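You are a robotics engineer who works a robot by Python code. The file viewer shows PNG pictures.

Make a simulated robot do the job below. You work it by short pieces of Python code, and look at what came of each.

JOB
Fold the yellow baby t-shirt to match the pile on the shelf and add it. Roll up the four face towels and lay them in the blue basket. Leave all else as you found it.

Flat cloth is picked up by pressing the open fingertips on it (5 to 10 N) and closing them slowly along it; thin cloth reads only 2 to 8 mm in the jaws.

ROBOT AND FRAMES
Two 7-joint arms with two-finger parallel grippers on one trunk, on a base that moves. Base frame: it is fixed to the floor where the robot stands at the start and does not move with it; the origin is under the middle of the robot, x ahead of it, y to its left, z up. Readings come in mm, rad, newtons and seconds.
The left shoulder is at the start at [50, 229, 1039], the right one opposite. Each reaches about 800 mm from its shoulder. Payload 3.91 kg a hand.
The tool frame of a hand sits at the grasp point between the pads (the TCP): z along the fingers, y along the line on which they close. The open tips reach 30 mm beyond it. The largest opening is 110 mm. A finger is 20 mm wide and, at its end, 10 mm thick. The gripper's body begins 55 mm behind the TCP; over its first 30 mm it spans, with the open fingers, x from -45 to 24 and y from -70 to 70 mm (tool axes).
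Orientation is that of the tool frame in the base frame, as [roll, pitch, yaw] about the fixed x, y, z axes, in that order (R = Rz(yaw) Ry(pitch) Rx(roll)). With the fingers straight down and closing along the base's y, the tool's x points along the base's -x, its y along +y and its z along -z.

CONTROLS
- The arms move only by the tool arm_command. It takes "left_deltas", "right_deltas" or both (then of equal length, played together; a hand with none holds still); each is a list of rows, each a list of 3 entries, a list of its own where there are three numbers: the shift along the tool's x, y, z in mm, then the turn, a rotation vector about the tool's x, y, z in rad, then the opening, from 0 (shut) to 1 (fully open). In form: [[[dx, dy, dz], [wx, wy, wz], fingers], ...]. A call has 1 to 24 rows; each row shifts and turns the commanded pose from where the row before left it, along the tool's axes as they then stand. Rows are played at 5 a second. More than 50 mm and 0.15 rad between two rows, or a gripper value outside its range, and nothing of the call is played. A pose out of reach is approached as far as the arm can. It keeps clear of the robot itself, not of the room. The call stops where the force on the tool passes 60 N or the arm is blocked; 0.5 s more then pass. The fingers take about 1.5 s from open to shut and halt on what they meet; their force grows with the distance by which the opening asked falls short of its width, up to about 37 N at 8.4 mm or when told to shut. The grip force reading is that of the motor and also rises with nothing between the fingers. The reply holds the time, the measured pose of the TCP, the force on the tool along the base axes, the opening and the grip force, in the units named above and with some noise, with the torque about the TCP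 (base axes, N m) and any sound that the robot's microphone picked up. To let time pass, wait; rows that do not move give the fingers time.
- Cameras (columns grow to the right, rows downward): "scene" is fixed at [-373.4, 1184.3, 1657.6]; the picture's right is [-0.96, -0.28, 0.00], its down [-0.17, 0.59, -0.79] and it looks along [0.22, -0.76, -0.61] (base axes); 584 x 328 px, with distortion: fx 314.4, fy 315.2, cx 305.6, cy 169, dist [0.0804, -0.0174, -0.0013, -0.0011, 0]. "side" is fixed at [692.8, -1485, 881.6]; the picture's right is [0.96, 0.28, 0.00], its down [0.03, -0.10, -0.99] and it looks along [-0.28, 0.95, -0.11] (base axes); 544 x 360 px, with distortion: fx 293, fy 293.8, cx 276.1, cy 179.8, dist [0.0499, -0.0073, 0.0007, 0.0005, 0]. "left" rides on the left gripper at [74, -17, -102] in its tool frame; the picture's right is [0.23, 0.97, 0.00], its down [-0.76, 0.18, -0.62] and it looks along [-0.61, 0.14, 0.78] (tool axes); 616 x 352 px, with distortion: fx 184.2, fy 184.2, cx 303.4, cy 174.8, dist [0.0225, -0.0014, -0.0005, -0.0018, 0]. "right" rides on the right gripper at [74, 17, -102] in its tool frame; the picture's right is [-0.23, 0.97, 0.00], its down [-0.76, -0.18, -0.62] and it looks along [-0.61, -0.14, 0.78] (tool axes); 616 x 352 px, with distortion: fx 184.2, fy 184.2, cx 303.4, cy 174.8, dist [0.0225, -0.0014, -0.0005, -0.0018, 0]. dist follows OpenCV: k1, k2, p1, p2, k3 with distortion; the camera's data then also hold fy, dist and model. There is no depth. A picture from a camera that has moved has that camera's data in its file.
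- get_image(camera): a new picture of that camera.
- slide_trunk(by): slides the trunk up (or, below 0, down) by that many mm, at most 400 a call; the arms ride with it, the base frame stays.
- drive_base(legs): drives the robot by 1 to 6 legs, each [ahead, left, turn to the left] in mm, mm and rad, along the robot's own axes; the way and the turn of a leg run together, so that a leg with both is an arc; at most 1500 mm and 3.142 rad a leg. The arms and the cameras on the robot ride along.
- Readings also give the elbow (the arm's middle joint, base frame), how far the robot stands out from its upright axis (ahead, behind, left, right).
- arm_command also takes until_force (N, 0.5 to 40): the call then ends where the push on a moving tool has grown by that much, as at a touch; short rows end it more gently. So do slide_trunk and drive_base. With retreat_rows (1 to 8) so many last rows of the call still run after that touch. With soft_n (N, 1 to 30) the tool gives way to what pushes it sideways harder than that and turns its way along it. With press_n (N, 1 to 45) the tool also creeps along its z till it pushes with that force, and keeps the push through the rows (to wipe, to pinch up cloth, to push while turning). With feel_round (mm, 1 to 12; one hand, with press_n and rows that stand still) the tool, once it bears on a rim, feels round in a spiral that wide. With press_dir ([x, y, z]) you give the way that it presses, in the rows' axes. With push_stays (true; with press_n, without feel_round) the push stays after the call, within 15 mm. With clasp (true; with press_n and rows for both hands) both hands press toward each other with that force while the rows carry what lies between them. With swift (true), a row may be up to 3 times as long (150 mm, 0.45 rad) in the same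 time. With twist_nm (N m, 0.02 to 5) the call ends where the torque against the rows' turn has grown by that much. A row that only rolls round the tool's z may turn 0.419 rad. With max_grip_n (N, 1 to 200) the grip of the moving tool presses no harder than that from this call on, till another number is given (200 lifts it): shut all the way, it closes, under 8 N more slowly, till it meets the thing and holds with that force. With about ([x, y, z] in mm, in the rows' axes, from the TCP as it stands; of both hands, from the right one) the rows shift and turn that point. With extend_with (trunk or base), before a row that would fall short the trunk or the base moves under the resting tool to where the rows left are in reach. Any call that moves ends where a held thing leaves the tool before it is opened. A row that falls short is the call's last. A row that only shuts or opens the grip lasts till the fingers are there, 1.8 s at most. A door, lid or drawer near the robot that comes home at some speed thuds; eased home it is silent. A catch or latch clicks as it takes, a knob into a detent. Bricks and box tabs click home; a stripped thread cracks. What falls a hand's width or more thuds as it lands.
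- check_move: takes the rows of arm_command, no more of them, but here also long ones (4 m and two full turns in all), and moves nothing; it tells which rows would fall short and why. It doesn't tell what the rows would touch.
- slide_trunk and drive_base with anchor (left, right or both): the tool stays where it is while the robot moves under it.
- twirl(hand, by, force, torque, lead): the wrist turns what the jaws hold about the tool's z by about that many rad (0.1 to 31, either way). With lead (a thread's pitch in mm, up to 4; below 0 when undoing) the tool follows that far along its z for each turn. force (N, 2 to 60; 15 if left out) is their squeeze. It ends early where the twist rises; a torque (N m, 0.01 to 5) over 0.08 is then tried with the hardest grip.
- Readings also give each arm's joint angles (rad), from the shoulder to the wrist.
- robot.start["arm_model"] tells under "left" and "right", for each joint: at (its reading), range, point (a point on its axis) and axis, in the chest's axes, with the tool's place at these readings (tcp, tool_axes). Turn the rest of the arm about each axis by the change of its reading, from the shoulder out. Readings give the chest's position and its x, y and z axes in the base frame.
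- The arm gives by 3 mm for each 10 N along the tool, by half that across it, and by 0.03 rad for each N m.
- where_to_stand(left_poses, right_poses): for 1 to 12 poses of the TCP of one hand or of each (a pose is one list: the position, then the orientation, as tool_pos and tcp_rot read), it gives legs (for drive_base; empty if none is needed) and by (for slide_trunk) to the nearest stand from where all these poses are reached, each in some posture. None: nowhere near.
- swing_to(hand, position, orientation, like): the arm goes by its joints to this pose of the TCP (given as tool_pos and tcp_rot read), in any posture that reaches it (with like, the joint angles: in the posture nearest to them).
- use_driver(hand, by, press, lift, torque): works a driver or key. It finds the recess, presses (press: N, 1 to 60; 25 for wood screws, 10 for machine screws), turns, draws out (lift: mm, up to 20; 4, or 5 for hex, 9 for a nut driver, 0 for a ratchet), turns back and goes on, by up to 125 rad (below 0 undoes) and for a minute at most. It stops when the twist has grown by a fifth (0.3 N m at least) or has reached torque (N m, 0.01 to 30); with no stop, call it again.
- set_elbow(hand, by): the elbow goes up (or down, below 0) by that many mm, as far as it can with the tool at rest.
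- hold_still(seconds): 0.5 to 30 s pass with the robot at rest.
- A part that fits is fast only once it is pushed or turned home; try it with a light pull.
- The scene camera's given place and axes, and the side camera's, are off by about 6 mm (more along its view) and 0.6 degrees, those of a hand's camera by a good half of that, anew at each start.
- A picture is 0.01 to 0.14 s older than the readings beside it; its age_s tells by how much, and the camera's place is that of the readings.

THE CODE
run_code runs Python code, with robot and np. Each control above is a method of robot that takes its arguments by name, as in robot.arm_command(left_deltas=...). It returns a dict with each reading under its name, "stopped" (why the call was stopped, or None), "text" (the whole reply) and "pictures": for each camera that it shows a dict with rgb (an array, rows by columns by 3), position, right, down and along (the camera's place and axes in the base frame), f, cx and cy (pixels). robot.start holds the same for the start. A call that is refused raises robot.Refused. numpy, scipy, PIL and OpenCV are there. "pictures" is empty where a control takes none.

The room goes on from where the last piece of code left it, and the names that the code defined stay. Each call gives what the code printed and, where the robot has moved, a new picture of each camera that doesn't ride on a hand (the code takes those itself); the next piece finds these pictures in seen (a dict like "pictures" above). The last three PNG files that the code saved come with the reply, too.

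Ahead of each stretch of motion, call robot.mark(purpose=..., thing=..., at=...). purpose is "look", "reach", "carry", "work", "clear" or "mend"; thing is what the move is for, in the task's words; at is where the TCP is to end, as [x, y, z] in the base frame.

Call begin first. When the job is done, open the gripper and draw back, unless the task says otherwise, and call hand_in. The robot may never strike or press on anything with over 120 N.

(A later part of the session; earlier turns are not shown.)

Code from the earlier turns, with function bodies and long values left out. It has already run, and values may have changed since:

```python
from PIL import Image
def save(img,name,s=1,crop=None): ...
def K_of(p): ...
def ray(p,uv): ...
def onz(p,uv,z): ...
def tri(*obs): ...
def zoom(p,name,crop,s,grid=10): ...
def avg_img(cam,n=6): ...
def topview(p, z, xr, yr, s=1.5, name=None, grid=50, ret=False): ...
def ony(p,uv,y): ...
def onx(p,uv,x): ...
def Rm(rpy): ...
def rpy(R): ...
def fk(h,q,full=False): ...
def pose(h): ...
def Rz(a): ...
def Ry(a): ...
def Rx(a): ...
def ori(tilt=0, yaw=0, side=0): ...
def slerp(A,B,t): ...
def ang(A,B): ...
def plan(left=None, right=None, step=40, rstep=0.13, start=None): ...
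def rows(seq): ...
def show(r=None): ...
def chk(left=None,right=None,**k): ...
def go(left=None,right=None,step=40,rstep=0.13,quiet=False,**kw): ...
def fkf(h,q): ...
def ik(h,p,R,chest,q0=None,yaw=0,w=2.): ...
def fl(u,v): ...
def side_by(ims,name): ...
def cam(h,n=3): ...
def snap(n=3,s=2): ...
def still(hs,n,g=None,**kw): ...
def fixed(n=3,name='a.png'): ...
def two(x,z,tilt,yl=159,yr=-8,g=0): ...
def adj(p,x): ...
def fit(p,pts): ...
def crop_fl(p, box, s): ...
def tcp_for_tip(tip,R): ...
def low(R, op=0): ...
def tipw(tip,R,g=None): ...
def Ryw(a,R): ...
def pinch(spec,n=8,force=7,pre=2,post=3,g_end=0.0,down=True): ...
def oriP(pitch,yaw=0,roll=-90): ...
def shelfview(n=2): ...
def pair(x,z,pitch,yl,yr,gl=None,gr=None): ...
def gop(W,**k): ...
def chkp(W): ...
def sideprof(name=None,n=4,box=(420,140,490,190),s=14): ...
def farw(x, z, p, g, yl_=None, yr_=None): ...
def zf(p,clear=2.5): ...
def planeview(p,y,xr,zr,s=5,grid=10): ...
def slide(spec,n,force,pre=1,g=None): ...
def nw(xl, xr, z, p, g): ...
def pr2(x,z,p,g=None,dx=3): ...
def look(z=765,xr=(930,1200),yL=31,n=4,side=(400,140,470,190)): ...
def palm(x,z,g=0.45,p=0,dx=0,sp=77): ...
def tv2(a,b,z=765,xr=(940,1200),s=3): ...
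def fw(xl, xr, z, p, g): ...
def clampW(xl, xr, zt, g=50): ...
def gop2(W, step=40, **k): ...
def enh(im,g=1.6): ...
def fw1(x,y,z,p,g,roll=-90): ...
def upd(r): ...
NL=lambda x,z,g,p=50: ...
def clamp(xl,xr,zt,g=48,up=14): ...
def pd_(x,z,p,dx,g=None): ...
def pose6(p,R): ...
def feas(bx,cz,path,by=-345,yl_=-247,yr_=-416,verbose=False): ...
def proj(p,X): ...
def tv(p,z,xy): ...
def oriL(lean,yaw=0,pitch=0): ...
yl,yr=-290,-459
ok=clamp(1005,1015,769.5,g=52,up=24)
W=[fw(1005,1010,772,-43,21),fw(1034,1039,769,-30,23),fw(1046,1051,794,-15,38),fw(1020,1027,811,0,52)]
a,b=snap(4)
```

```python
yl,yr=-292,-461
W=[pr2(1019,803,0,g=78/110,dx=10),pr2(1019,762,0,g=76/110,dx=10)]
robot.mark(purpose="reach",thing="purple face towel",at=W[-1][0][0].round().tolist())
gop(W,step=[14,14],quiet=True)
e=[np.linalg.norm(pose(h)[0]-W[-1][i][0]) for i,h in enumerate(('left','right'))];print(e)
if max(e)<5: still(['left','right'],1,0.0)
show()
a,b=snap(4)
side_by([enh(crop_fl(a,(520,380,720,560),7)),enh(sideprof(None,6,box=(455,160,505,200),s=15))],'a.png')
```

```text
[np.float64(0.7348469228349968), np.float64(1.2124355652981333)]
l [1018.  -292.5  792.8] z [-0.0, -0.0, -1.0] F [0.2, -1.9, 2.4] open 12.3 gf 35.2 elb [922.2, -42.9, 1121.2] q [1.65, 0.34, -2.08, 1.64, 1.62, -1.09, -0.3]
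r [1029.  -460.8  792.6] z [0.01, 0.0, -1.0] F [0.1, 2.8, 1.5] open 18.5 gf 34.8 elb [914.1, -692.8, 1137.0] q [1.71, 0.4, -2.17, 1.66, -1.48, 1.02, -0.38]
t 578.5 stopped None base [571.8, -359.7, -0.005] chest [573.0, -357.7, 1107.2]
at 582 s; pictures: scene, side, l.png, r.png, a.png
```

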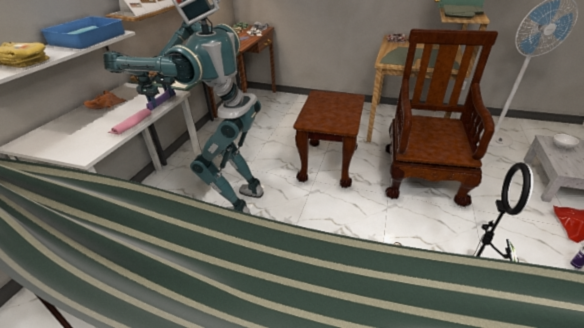

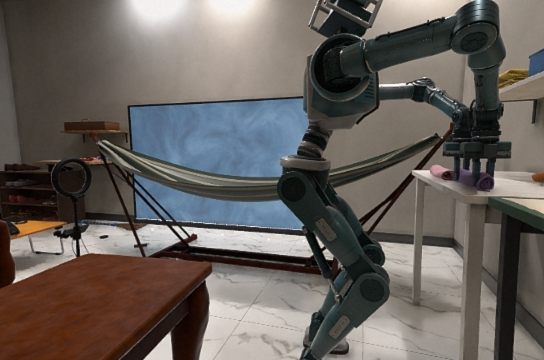

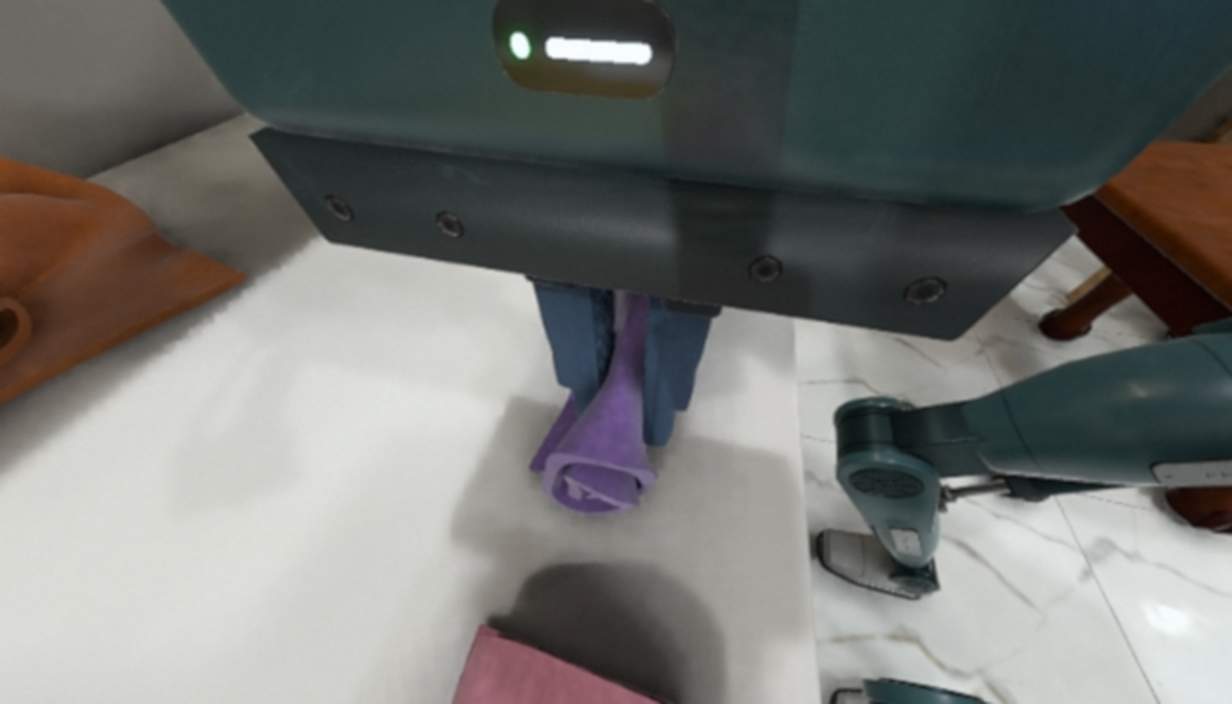

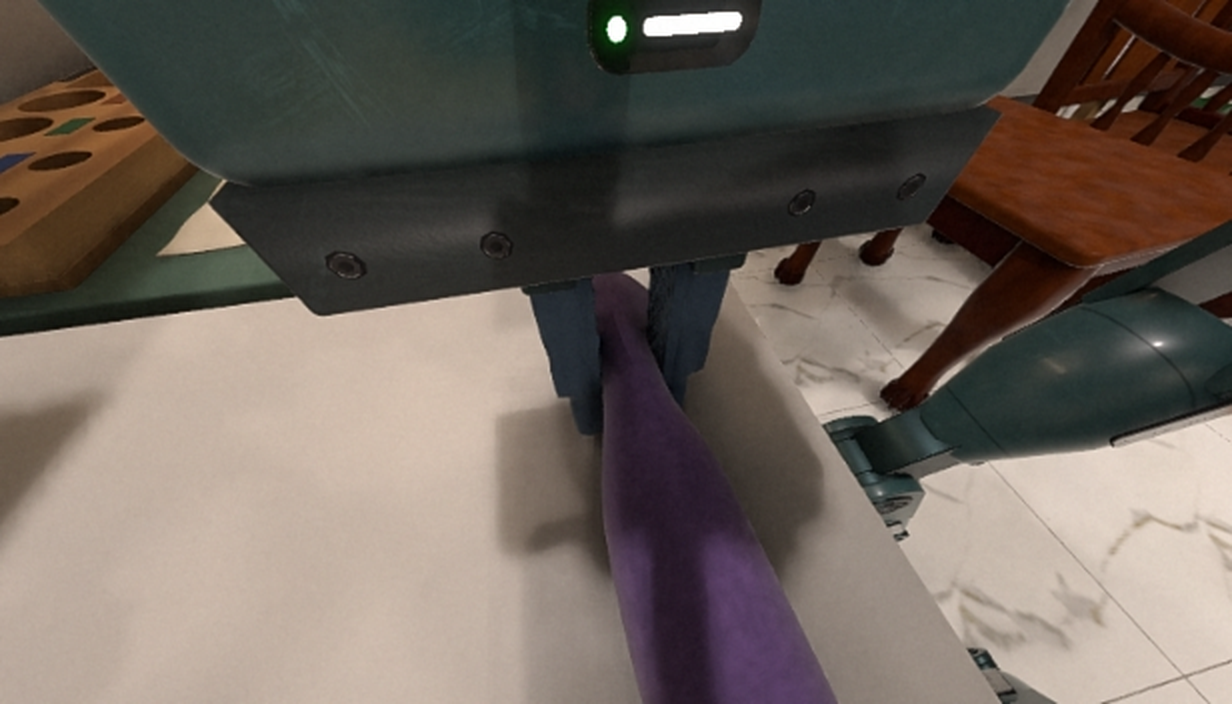

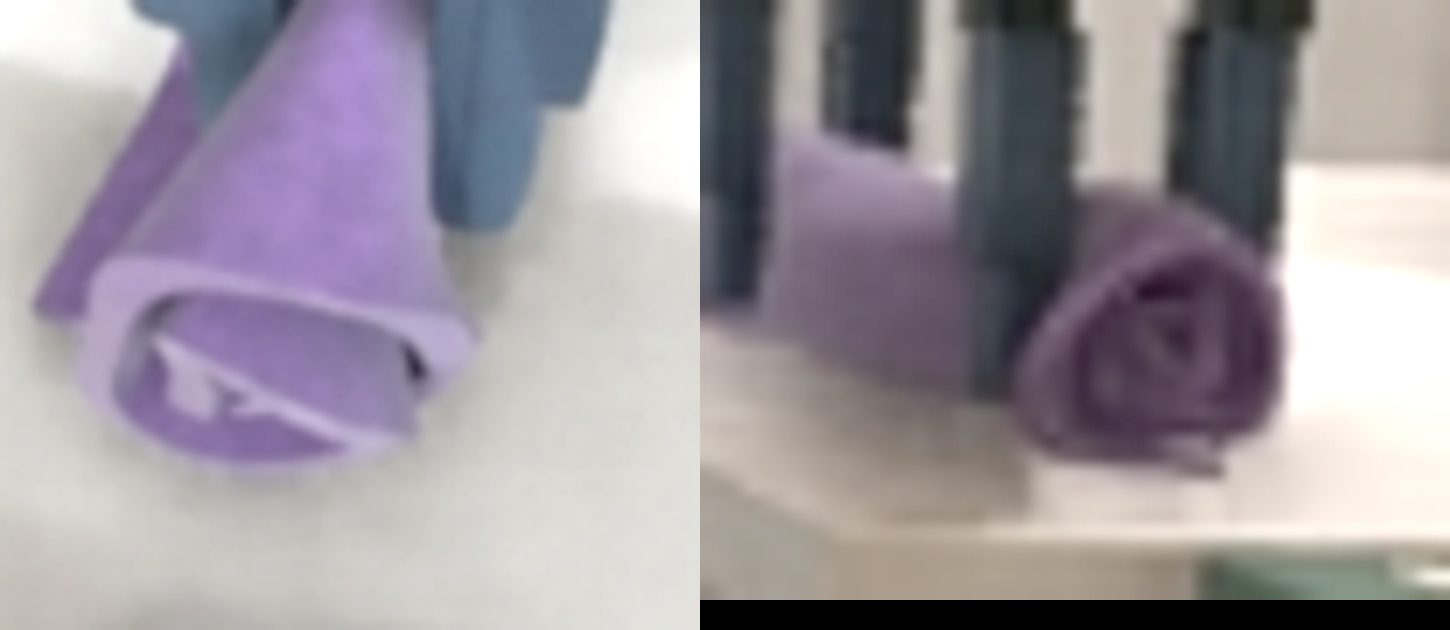

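```python
W=[pr2(1019,790,2,dx=11)]
yl,yr=-287,-455.5
W+=[pr2(1020,900,20,dx=9)]
yl,yr=-281,-449.5
W+=[pr2(1030,1140,36,dx=7)]
chkp(W)
robot.mark(purpose="carry",thing="purple face towel",at=[1330,-246,1155])
r=gop(W,step=[15,35,45])
if not r['stopped']:
    r=upd(robot.slide_trunk(by=130))
    D=avg_img('side',3)
    enh(Image.fromarray(D['rgb']).crop((430,0,544,110)).resize((912,880),Image.BICUBIC)).save('a.png')
    a,b=snap(2);show()
```

```text
every row is in reach
left rows 12 err [-0.1 -2.4 -0.1] ang 0.006
right rows 12 err [ 2.2  1.1 -0.4] ang 0.007
l [1012.3 -283.4 1164.2] z [0.58, 0.0, -0.81] F [0.1, -0.1, 0.7] open 11.4 gf 32.2 elb [816.1, 4.1, 1310.9] q [2.4, 0.51, -1.77, 1.92, 1.7, -1.42, -0.18]
r [1021.6 -448.4 1163.9] z [0.58, -0.0, -0.81] F [0.0, 0.4, 0.1] open 16.1 gf 26.4 elb [800.1, -726.8, 1320.0] q [2.47, 0.53, -1.88, 1.92, -1.4, 1.34, -0.24]
t 584.9 stopped None base [571.8, -359.7, -0.005] chest [573.4, -357.8, 1107.0]
l [1012.2 -283.7 1292.6] z [0.59, 0.01, -0.81] F [0.8, 0.1, 0.8] open 11.4 gf 32.0 elb [818.1, 3.9, 1439.1] q [2.4, 0.51, -1.77, 1.93, 1.7, -1.43, -0.18]
r [1022.1 -448.9 1293.4] z [0.58, -0.0, -0.81] F [0.0, 0.6, -0.3] open 16.1 gf 25.9 elb [800.1, -726.9, 1450.0] q [2.47, 0.53, -1.88, 1.92, -1.4, 1.34, -0.24]
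t 587.5 stopped None base [571.8, -359.7, -0.005] chest [573.4, -358.1, 1236.4]
at 592 s; pictures: scene, side, a.png, l.png, r.png
```

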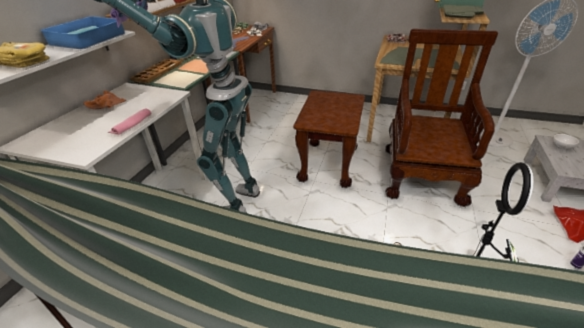

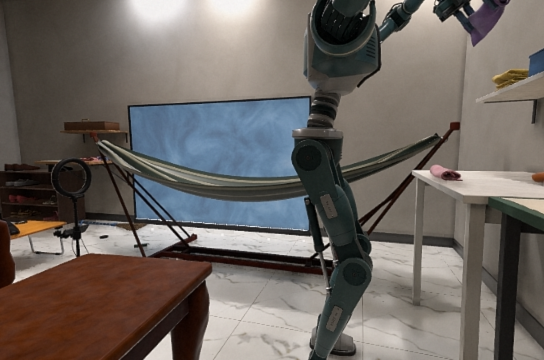

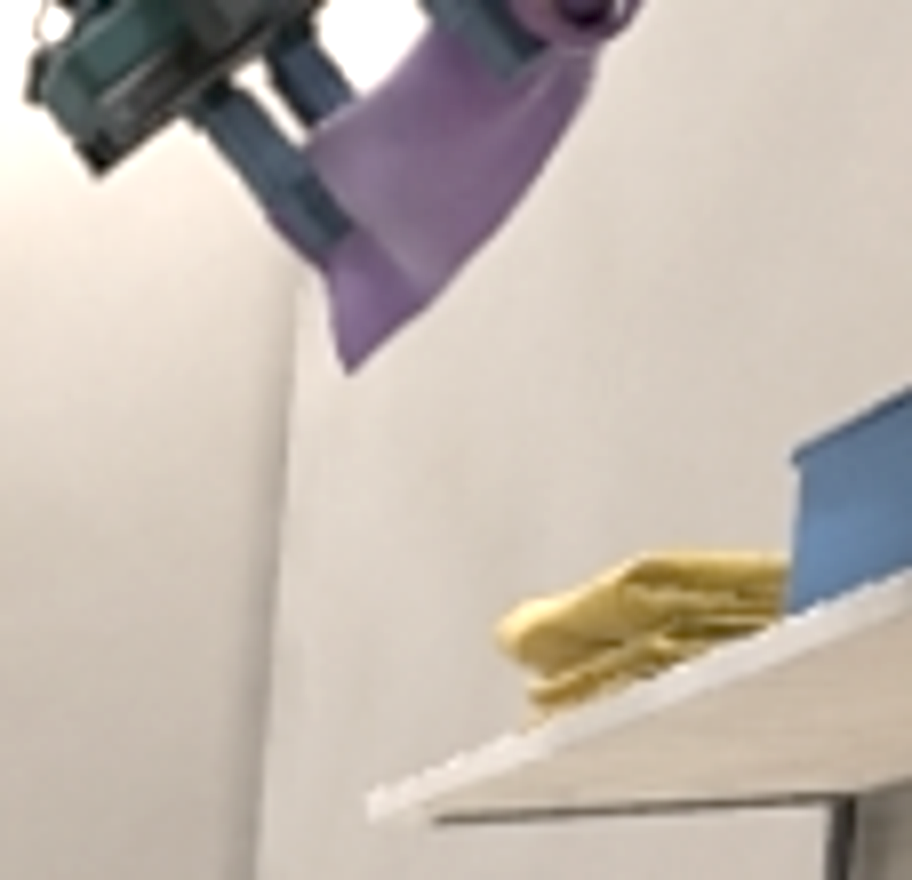

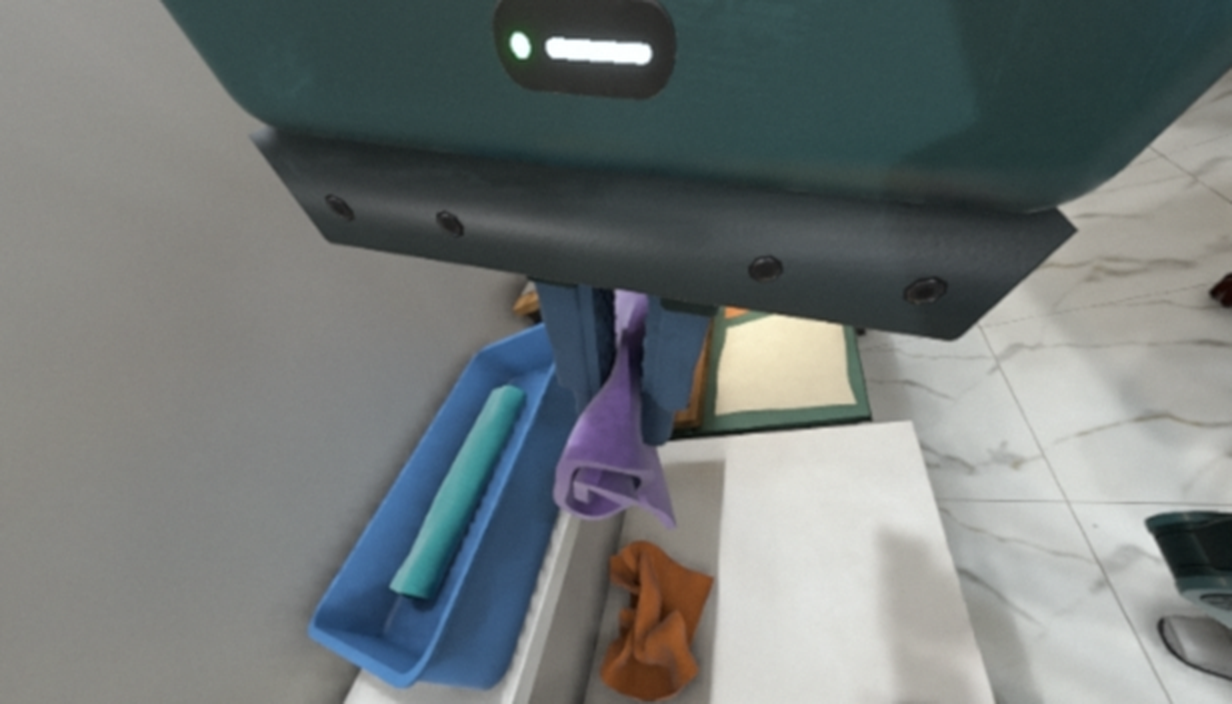

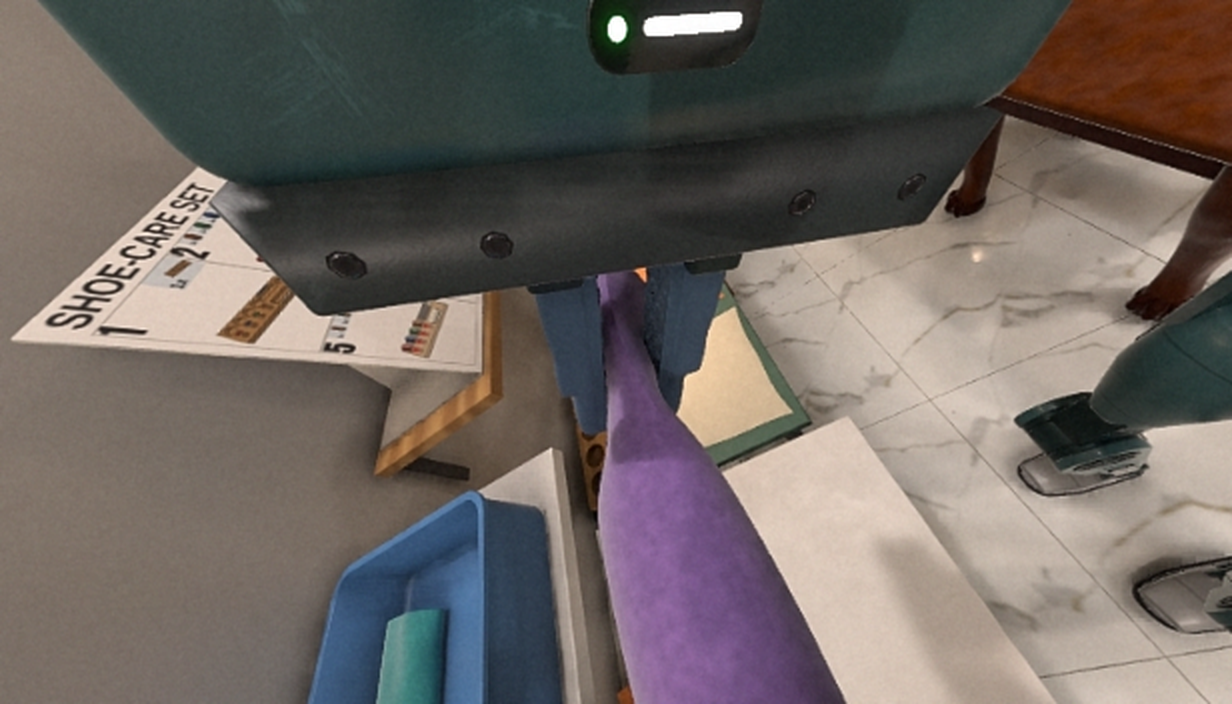

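```python
r=upd(robot.drive_base(legs=[[160,37,0]]));show()
yl,yr=-246,-412
W=[pr2(1300,1255,24,dx=7),pr2(1337,1195,14,dx=7),pr2(1337,1160,10,dx=7),pr2(1322,1141,7,dx=7),pr2(1310,1129,5,dx=7)]
chkp(W)
if not r['stopped']:
    gop(W,step=[35,25,17,12,9])
    a,b=snap(3)
```

```text
l [1176.3 -247.  1293.7] z [0.59, 0.01, -0.81] F [0.4, 0.4, 0.7] open 11.4 gf 31.9 elb [982.0, 40.9, 1440.0] q [2.4, 0.51, -1.77, 1.93, 1.7, -1.43, -0.18]
r [1186.5 -412.  1293.6] z [0.58, -0.0, -0.81] F [-0.1, 0.5, 0.1] open 16.1 gf 26.3 elb [964.0, -691.0, 1450.0] q [2.47, 0.53, -1.88, 1.92, -1.4, 1.34, -0.24]
t 597.1 stopped None base [741.9, -318.9, -0.001] chest [737.9, -321.2, 1236.5]
every row is in reach
left rows 14 err [-0.2 -0.4  1.7] ang 0.013
right rows 14 err [-0.4  0.1  1.1] ang 0.007
l [1307.2 -246.4 1160.6] z [0.1, -0.0, -1.0] F [0.6, -0.8, 3.5] open 11.4 gf 32.4 elb [1075.1, -35.2, 1342.1] q [1.94, 0.25, -1.84, 1.14, 1.9, -1.5, -0.73]
r [1314.  -411.9 1160. ] z [0.09, 0.0, -1.0] F [0.0, 1.6, 0.8] open 16.5 gf 27.8 elb [1070.2, -609.1, 1352.0] q [1.98, 0.25, -1.94, 1.11, -1.16, 1.46, -0.79]
t 600.4 stopped None base [742.1, -318.8, -0.001] chest [737.6, -321.3, 1236.1]
at 600 s; pictures: scene, side, l.png, r.png
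```

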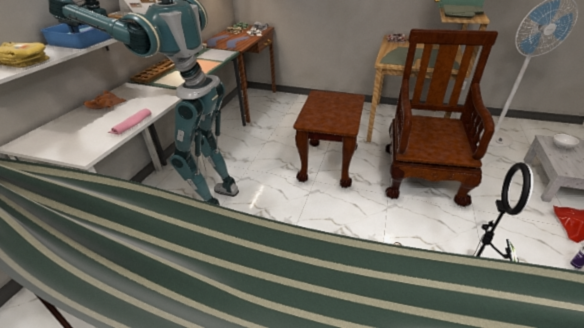

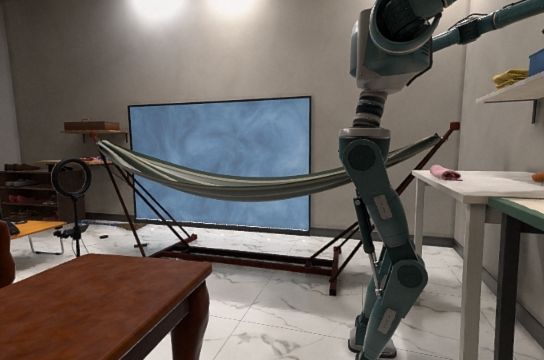

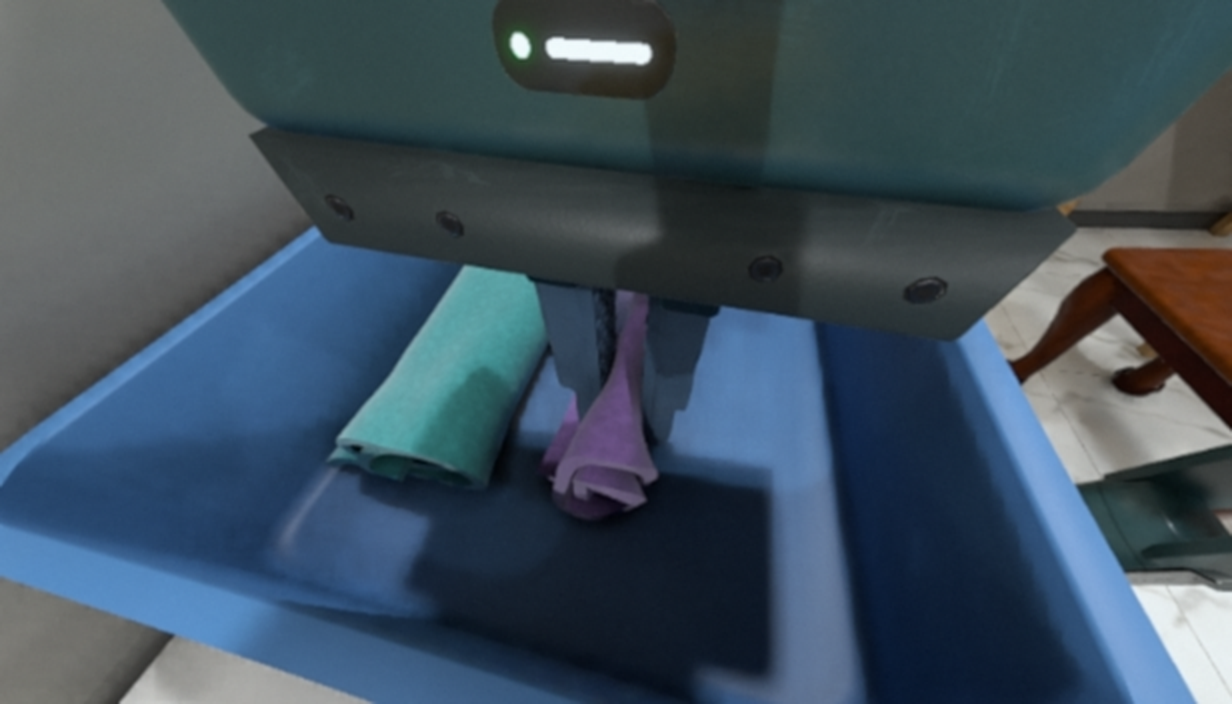

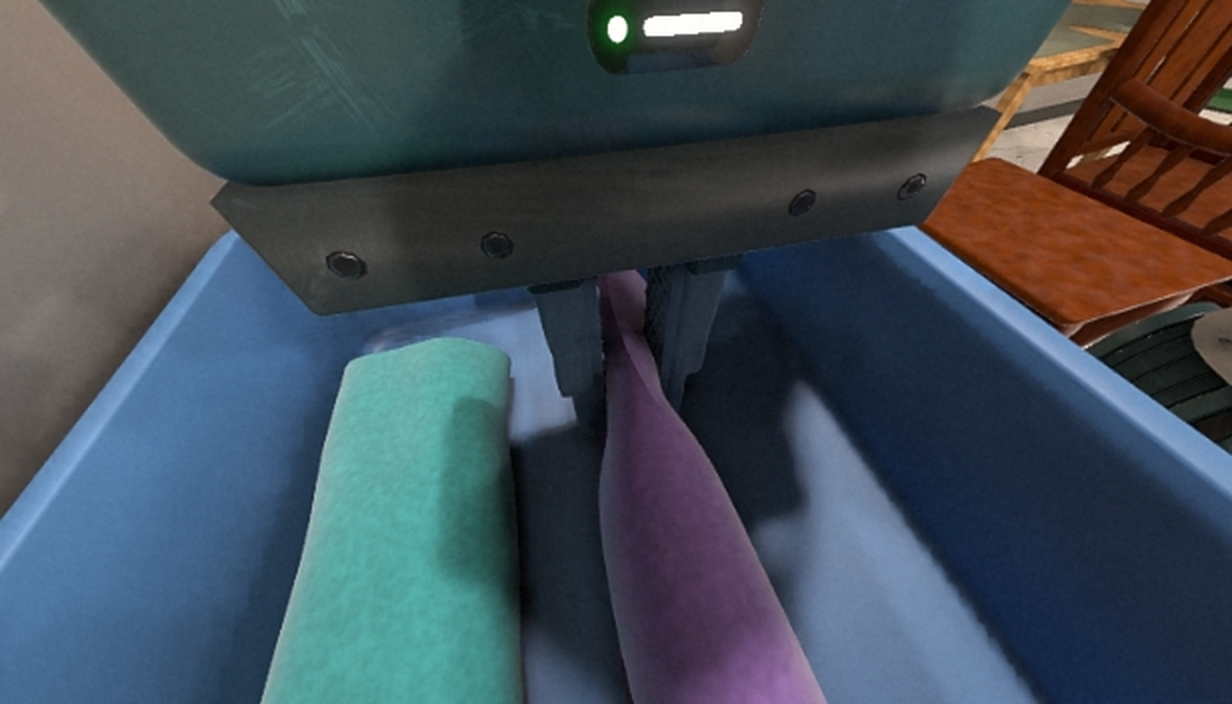

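```python
W=[pr2(1350,1132,6,dx=7),fw(1357,1366,1131,6,38),fw(1354,1363,1182,7,44),pr2(1315,1240,18,g=44/110,dx=7)]
chkp(W)
robot.mark(purpose="carry",thing="purple face towel",at=W[0][0][0].round().tolist())
gop(W[:1],step=9)
robot.mark(purpose="clear",thing="purple face towel",at=W[-1][0][0].round().tolist())
gop(W[1:],step=[4,13,30])
a,b=snap(3)
side_by([enh(topview(a,1138,(1250,1440),(-360,-170),s=3.2,grid=20)),enh(topview(b,1138,(1250,1440),(-500,-310),s=3.2,grid=20))],'a.png')
```

```text
every row is in reach
left rows 5 err [-0.8 -0.5 -1. ] ang 0.01
right rows 5 err [-0.3 -0.3 -0.7] ang 0.005
l [1346.1 -246.5 1160.8] z [0.1, -0.0, -1.0] F [-0.6, -1.6, 3.5] open 11.4 gf 31.5 elb [1085.0, -71.0, 1326.0] q [1.88, 0.13, -1.82, 0.85, 1.88, -1.55, -0.88]
r [1353.6 -412.3 1161.1] z [0.1, 0.0, -1.0] F [-0.4, 2.1, 0.2] open 16.3 gf 28.2 elb [1081.0, -573.1, 1335.1] q [1.92, 0.13, -1.93, 0.82, -1.17, 1.51, -0.95]
t 601.8 stopped None base [742.1, -318.8, -0.001] chest [737.7, -321.3, 1236.0]
left rows 10 err [ 0.7  0.2 -0.9] ang 0.006
right rows 10 err [0.4 0.9 0.6] ang 0.006
l [1306.4 -245.8 1267.6] z [0.31, 0.0, -0.95] F [0.3, 0.5, 1.1] open 42.5 gf 0.0 elb [1047.9, -28.1, 1394.0] q [2.13, 0.27, -1.8, 1.18, 1.85, -1.52, -0.7]
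r [1313.1 -411.1 1269.1] z [0.31, -0.01, -0.95] F [-0.2, -0.2, -0.2] open 42.2 gf 0.0 elb [1040.8, -616.9, 1401.9] q [2.17, 0.27, -1.88, 1.16, -1.23, 1.48, -0.75]
t 604.4 stopped None base [742.1, -318.8, -0.001] chest [737.9, -320.9, 1236.0]
at 604 s; pictures: scene, side, l.png, r.png, a.png
```

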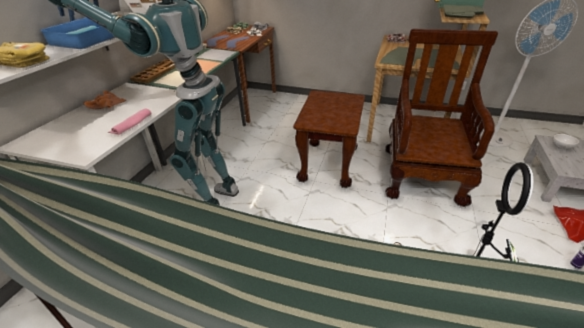

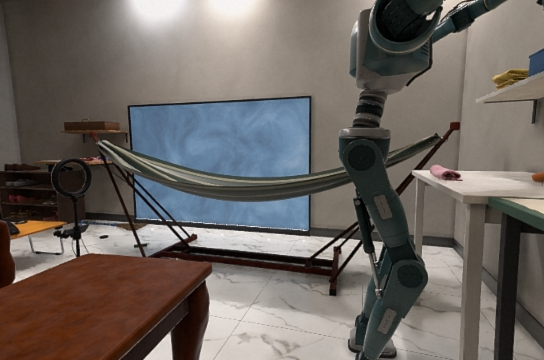

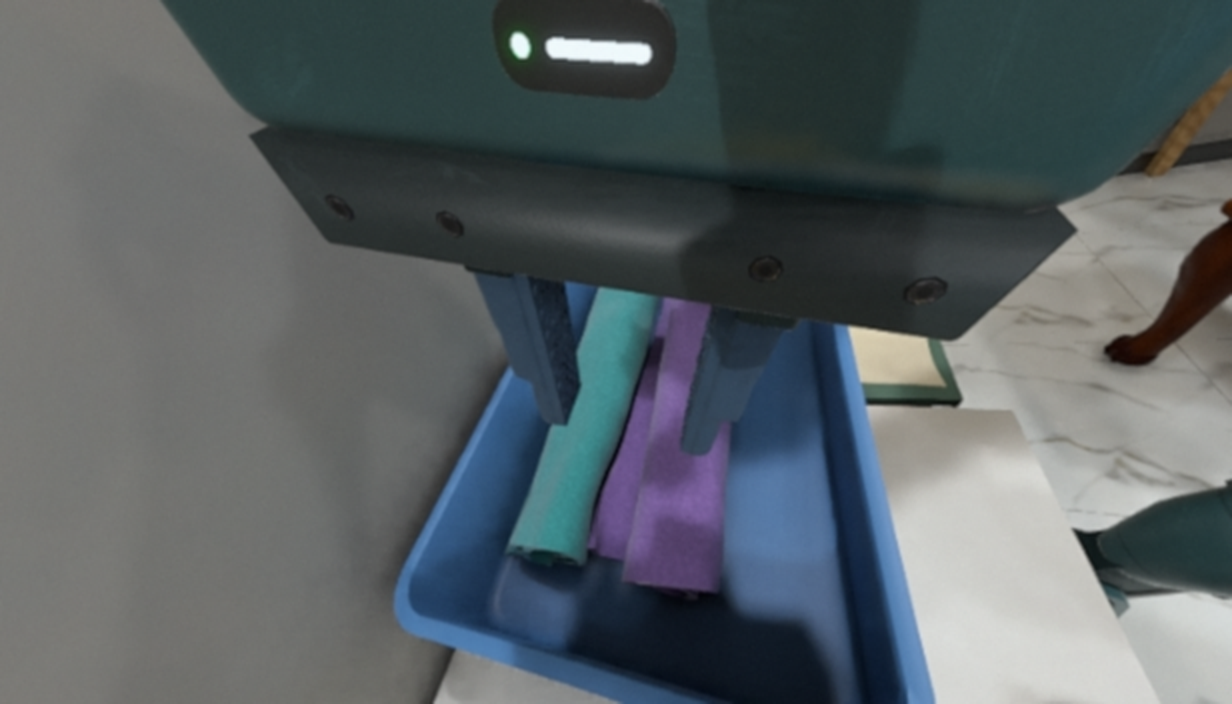

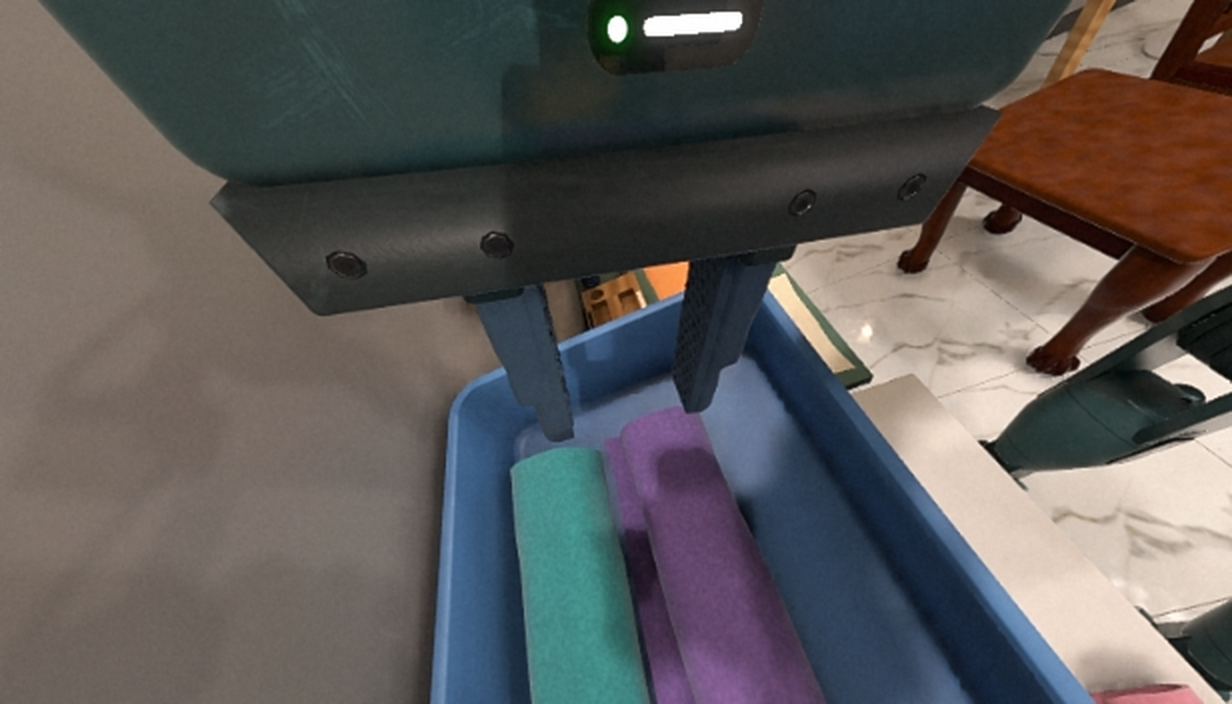

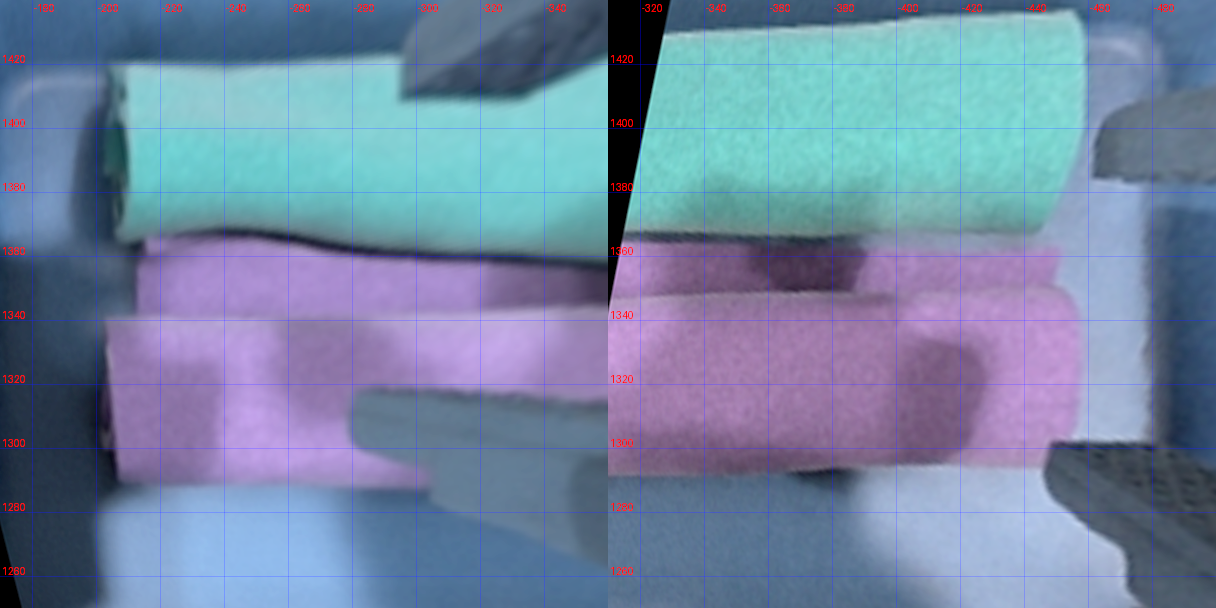

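```python
yl,yr=-247,-414
W=[pr2(1272,1185,10,g=0.0,dx=6),pr2(1270,1128,7,dx=6),pr2(1279,1128,7,dx=6),pr2(1291,1139,7,dx=6),pr2(1306,1149,7,dx=6),pr2(1326,1156,7,dx=6),pr2(1345,1158,7,dx=6),pr2(1353,1155,7,dx=6)]
chkp(W)
robot.mark(purpose="mend",thing="purple face towel",at=W[-1][0][0].round().tolist())
gop(W,step=[18,15,9,9,9,9,9,9])
a,b=snap(3)
```

```text
every row is in reach
left rows 21 err [-0.7  0.4 -0.4] ang 0.005
right rows 21 err [-0.3 -0.7 -0.9] ang 0.003
l [1348.6 -246.6 1184.4] z [0.12, -0.0, -0.99] F [-0.1, 0.8, 0.7] open 0.0 gf 22.6 elb [1080.8, -76.0, 1338.0] q [1.92, 0.12, -1.83, 0.81, 1.89, -1.57, -0.9]
r [1355.  -414.7 1183.9] z [0.12, 0.0, -0.99] F [-0.3, -0.1, 0.1] open 0.0 gf 29.0 elb [1078.1, -573.0, 1344.1] q [1.95, 0.13, -1.9, 0.8, -1.18, 1.54, -0.95]
t 609.2 stopped None base [742.1, -318.8, -0.001] chest [737.7, -321.3, 1236.3]
at 609 s; pictures: scene, side, l.png, r.png
```

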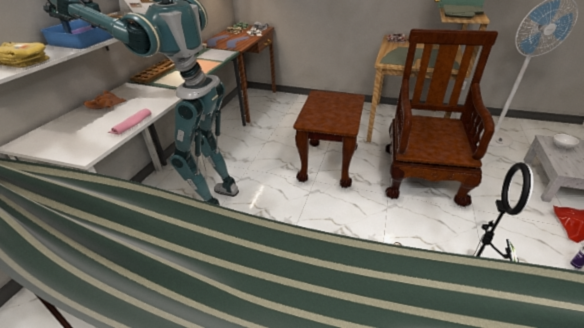

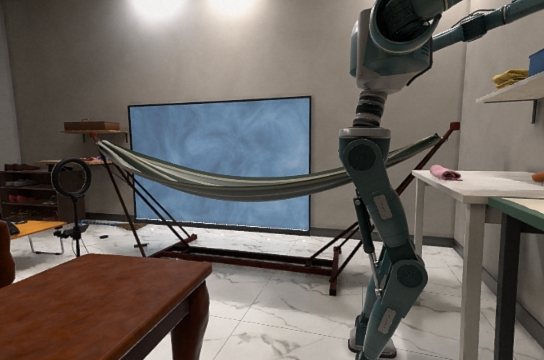

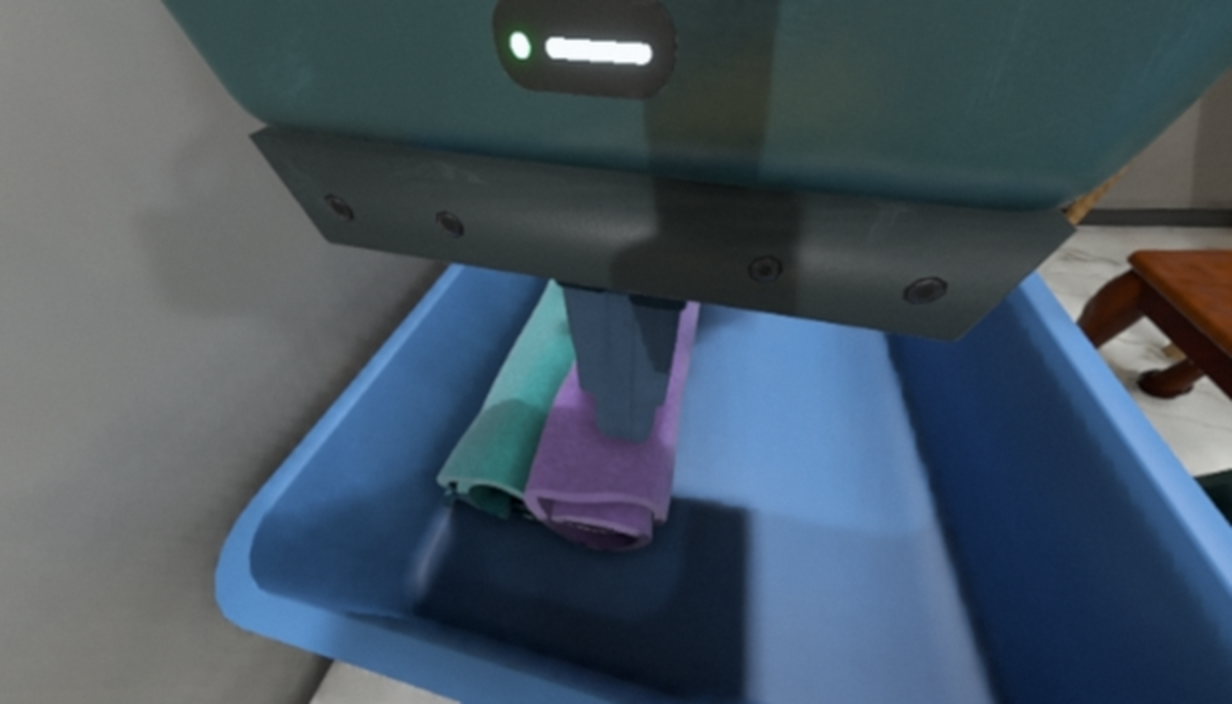

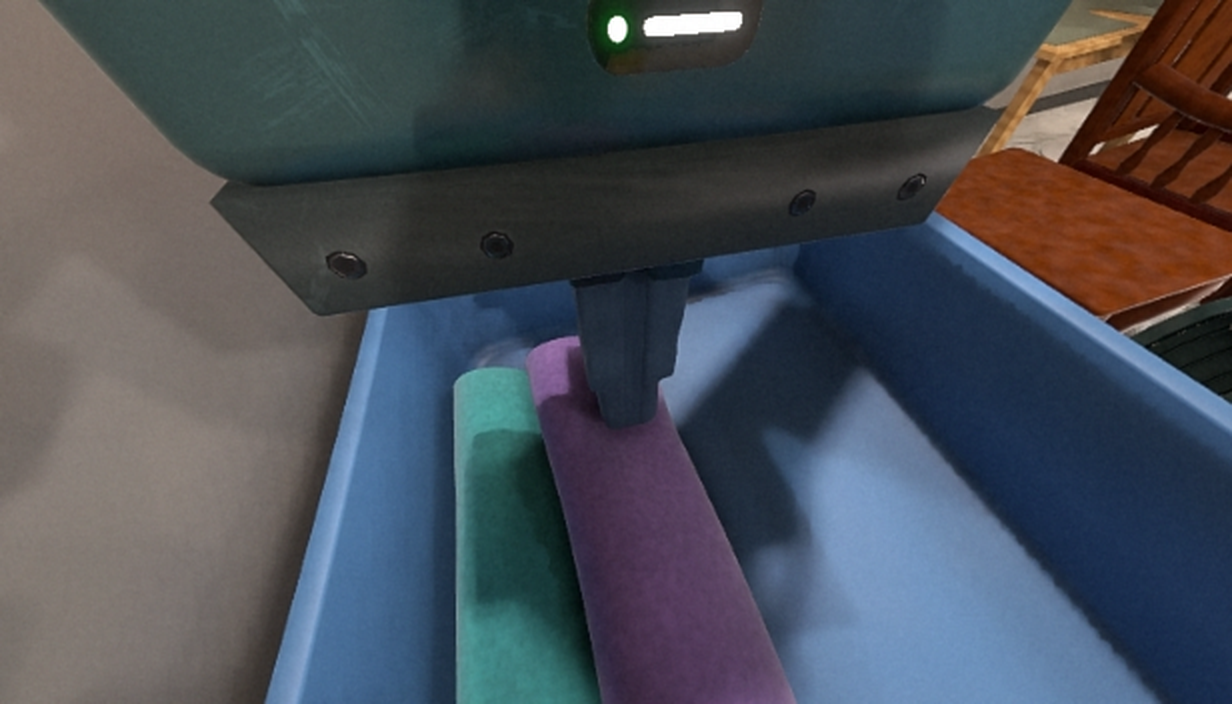

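```python
W=[pr2(1355,1185,8,dx=6),pr2(1315,1245,20,g=0.3,dx=7)]
robot.mark(purpose="clear",thing="purple face towel",at=W[-1][0][0].round().tolist())
gop(W,step=[10,30])
a,b=snap(3)
side_by([enh(topview(a,1142,(1250,1440),(-360,-170),s=3.2,grid=20)),enh(topview(b,1142,(1250,1440),(-500,-310),s=3.2,grid=20))],'a.png')
```

```text
left rows 7 err [ 0.8 -0.5  0. ] ang 0.006
right rows 7 err [0.6 0.2 1. ] ang 0.002
l [1305.5 -247.5 1273.2] z [0.34, 0.0, -0.94] F [-0.4, 0.8, 0.9] open 32.8 gf 0.0 elb [1044.9, -26.0, 1399.2] q [2.15, 0.28, -1.8, 1.21, 1.84, -1.5, -0.68]
r [1312.3 -413.8 1274.2] z [0.34, 0.0, -0.94] F [-0.2, 0.2, 0.0] open 33.4 gf 0.0 elb [1034.9, -623.0, 1409.0] q [2.2, 0.3, -1.9, 1.2, -1.23, 1.44, -0.74]
t 611.8 stopped None base [742.1, -318.8, -0.001] chest [738.0, -321.4, 1236.4]
at 612 s; pictures: scene, side, l.png, r.png, a.png
```

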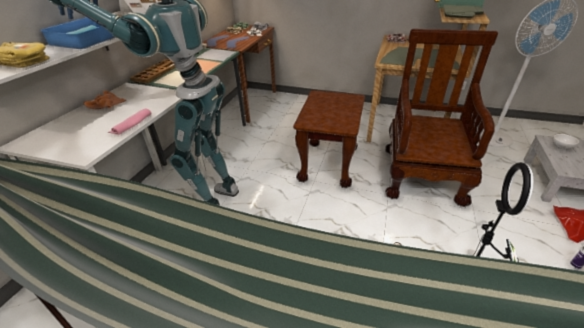

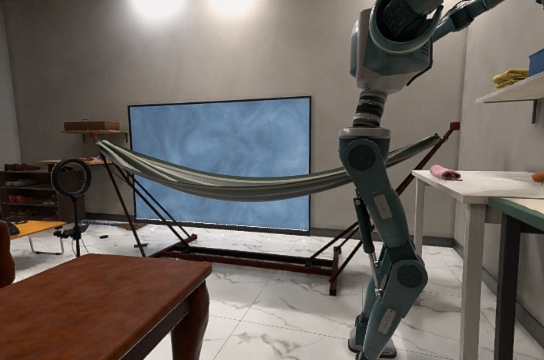

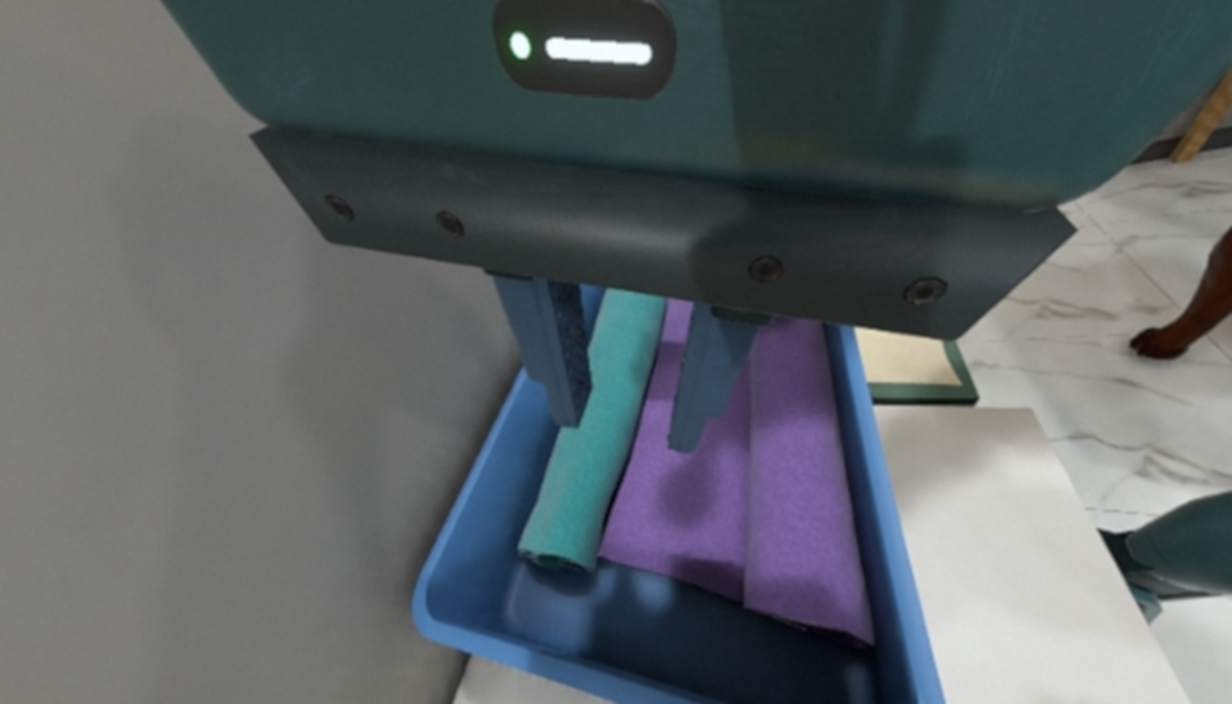

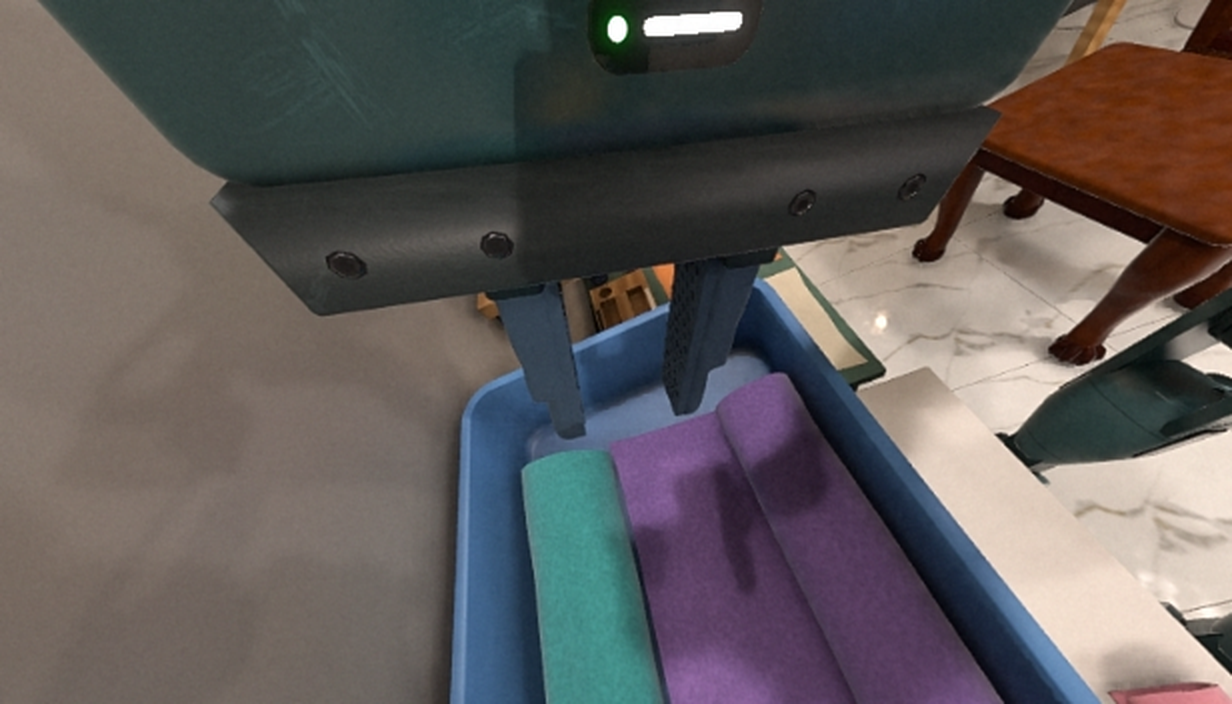

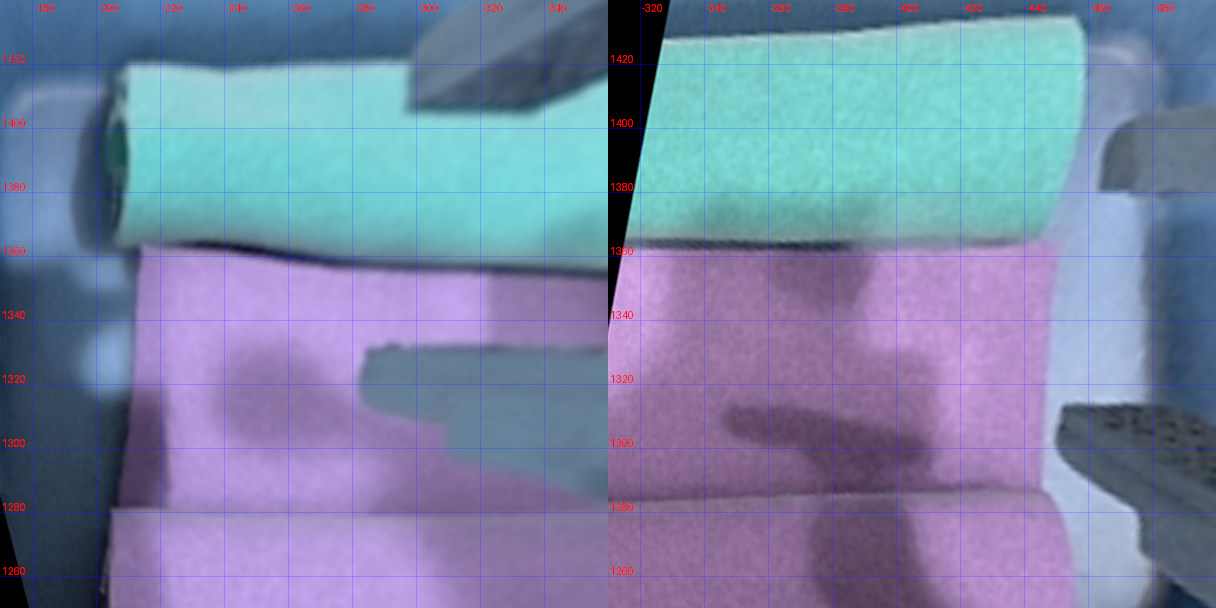

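```python
a=cam('left',6);b=cam('right',6)
side_by([enh(topview(a,1133,(1190,1380),(-340,-170),s=4,grid=10),2.0),enh(topview(b,1133,(1190,1380),(-500,-330),s=4,grid=10),2.0)],'a.png')
side_by([enh(topview(a,1193,(1190,1300),(-340,-170),s=4,grid=10),2.0),enh(topview(b,1193,(1190,1300),(-500,-330),s=4,grid=10),2.0)],'l.png')
enh(crop_fl(a,(700,540,920,704),8),2.6).save('r.png')
print(a['position'],b['position'])
```

```text
[1256.7 -176.8 1363.7] [1295.1 -337.7 1376.6]
at 612 s; pictures: a.png, l.png, r.png
```

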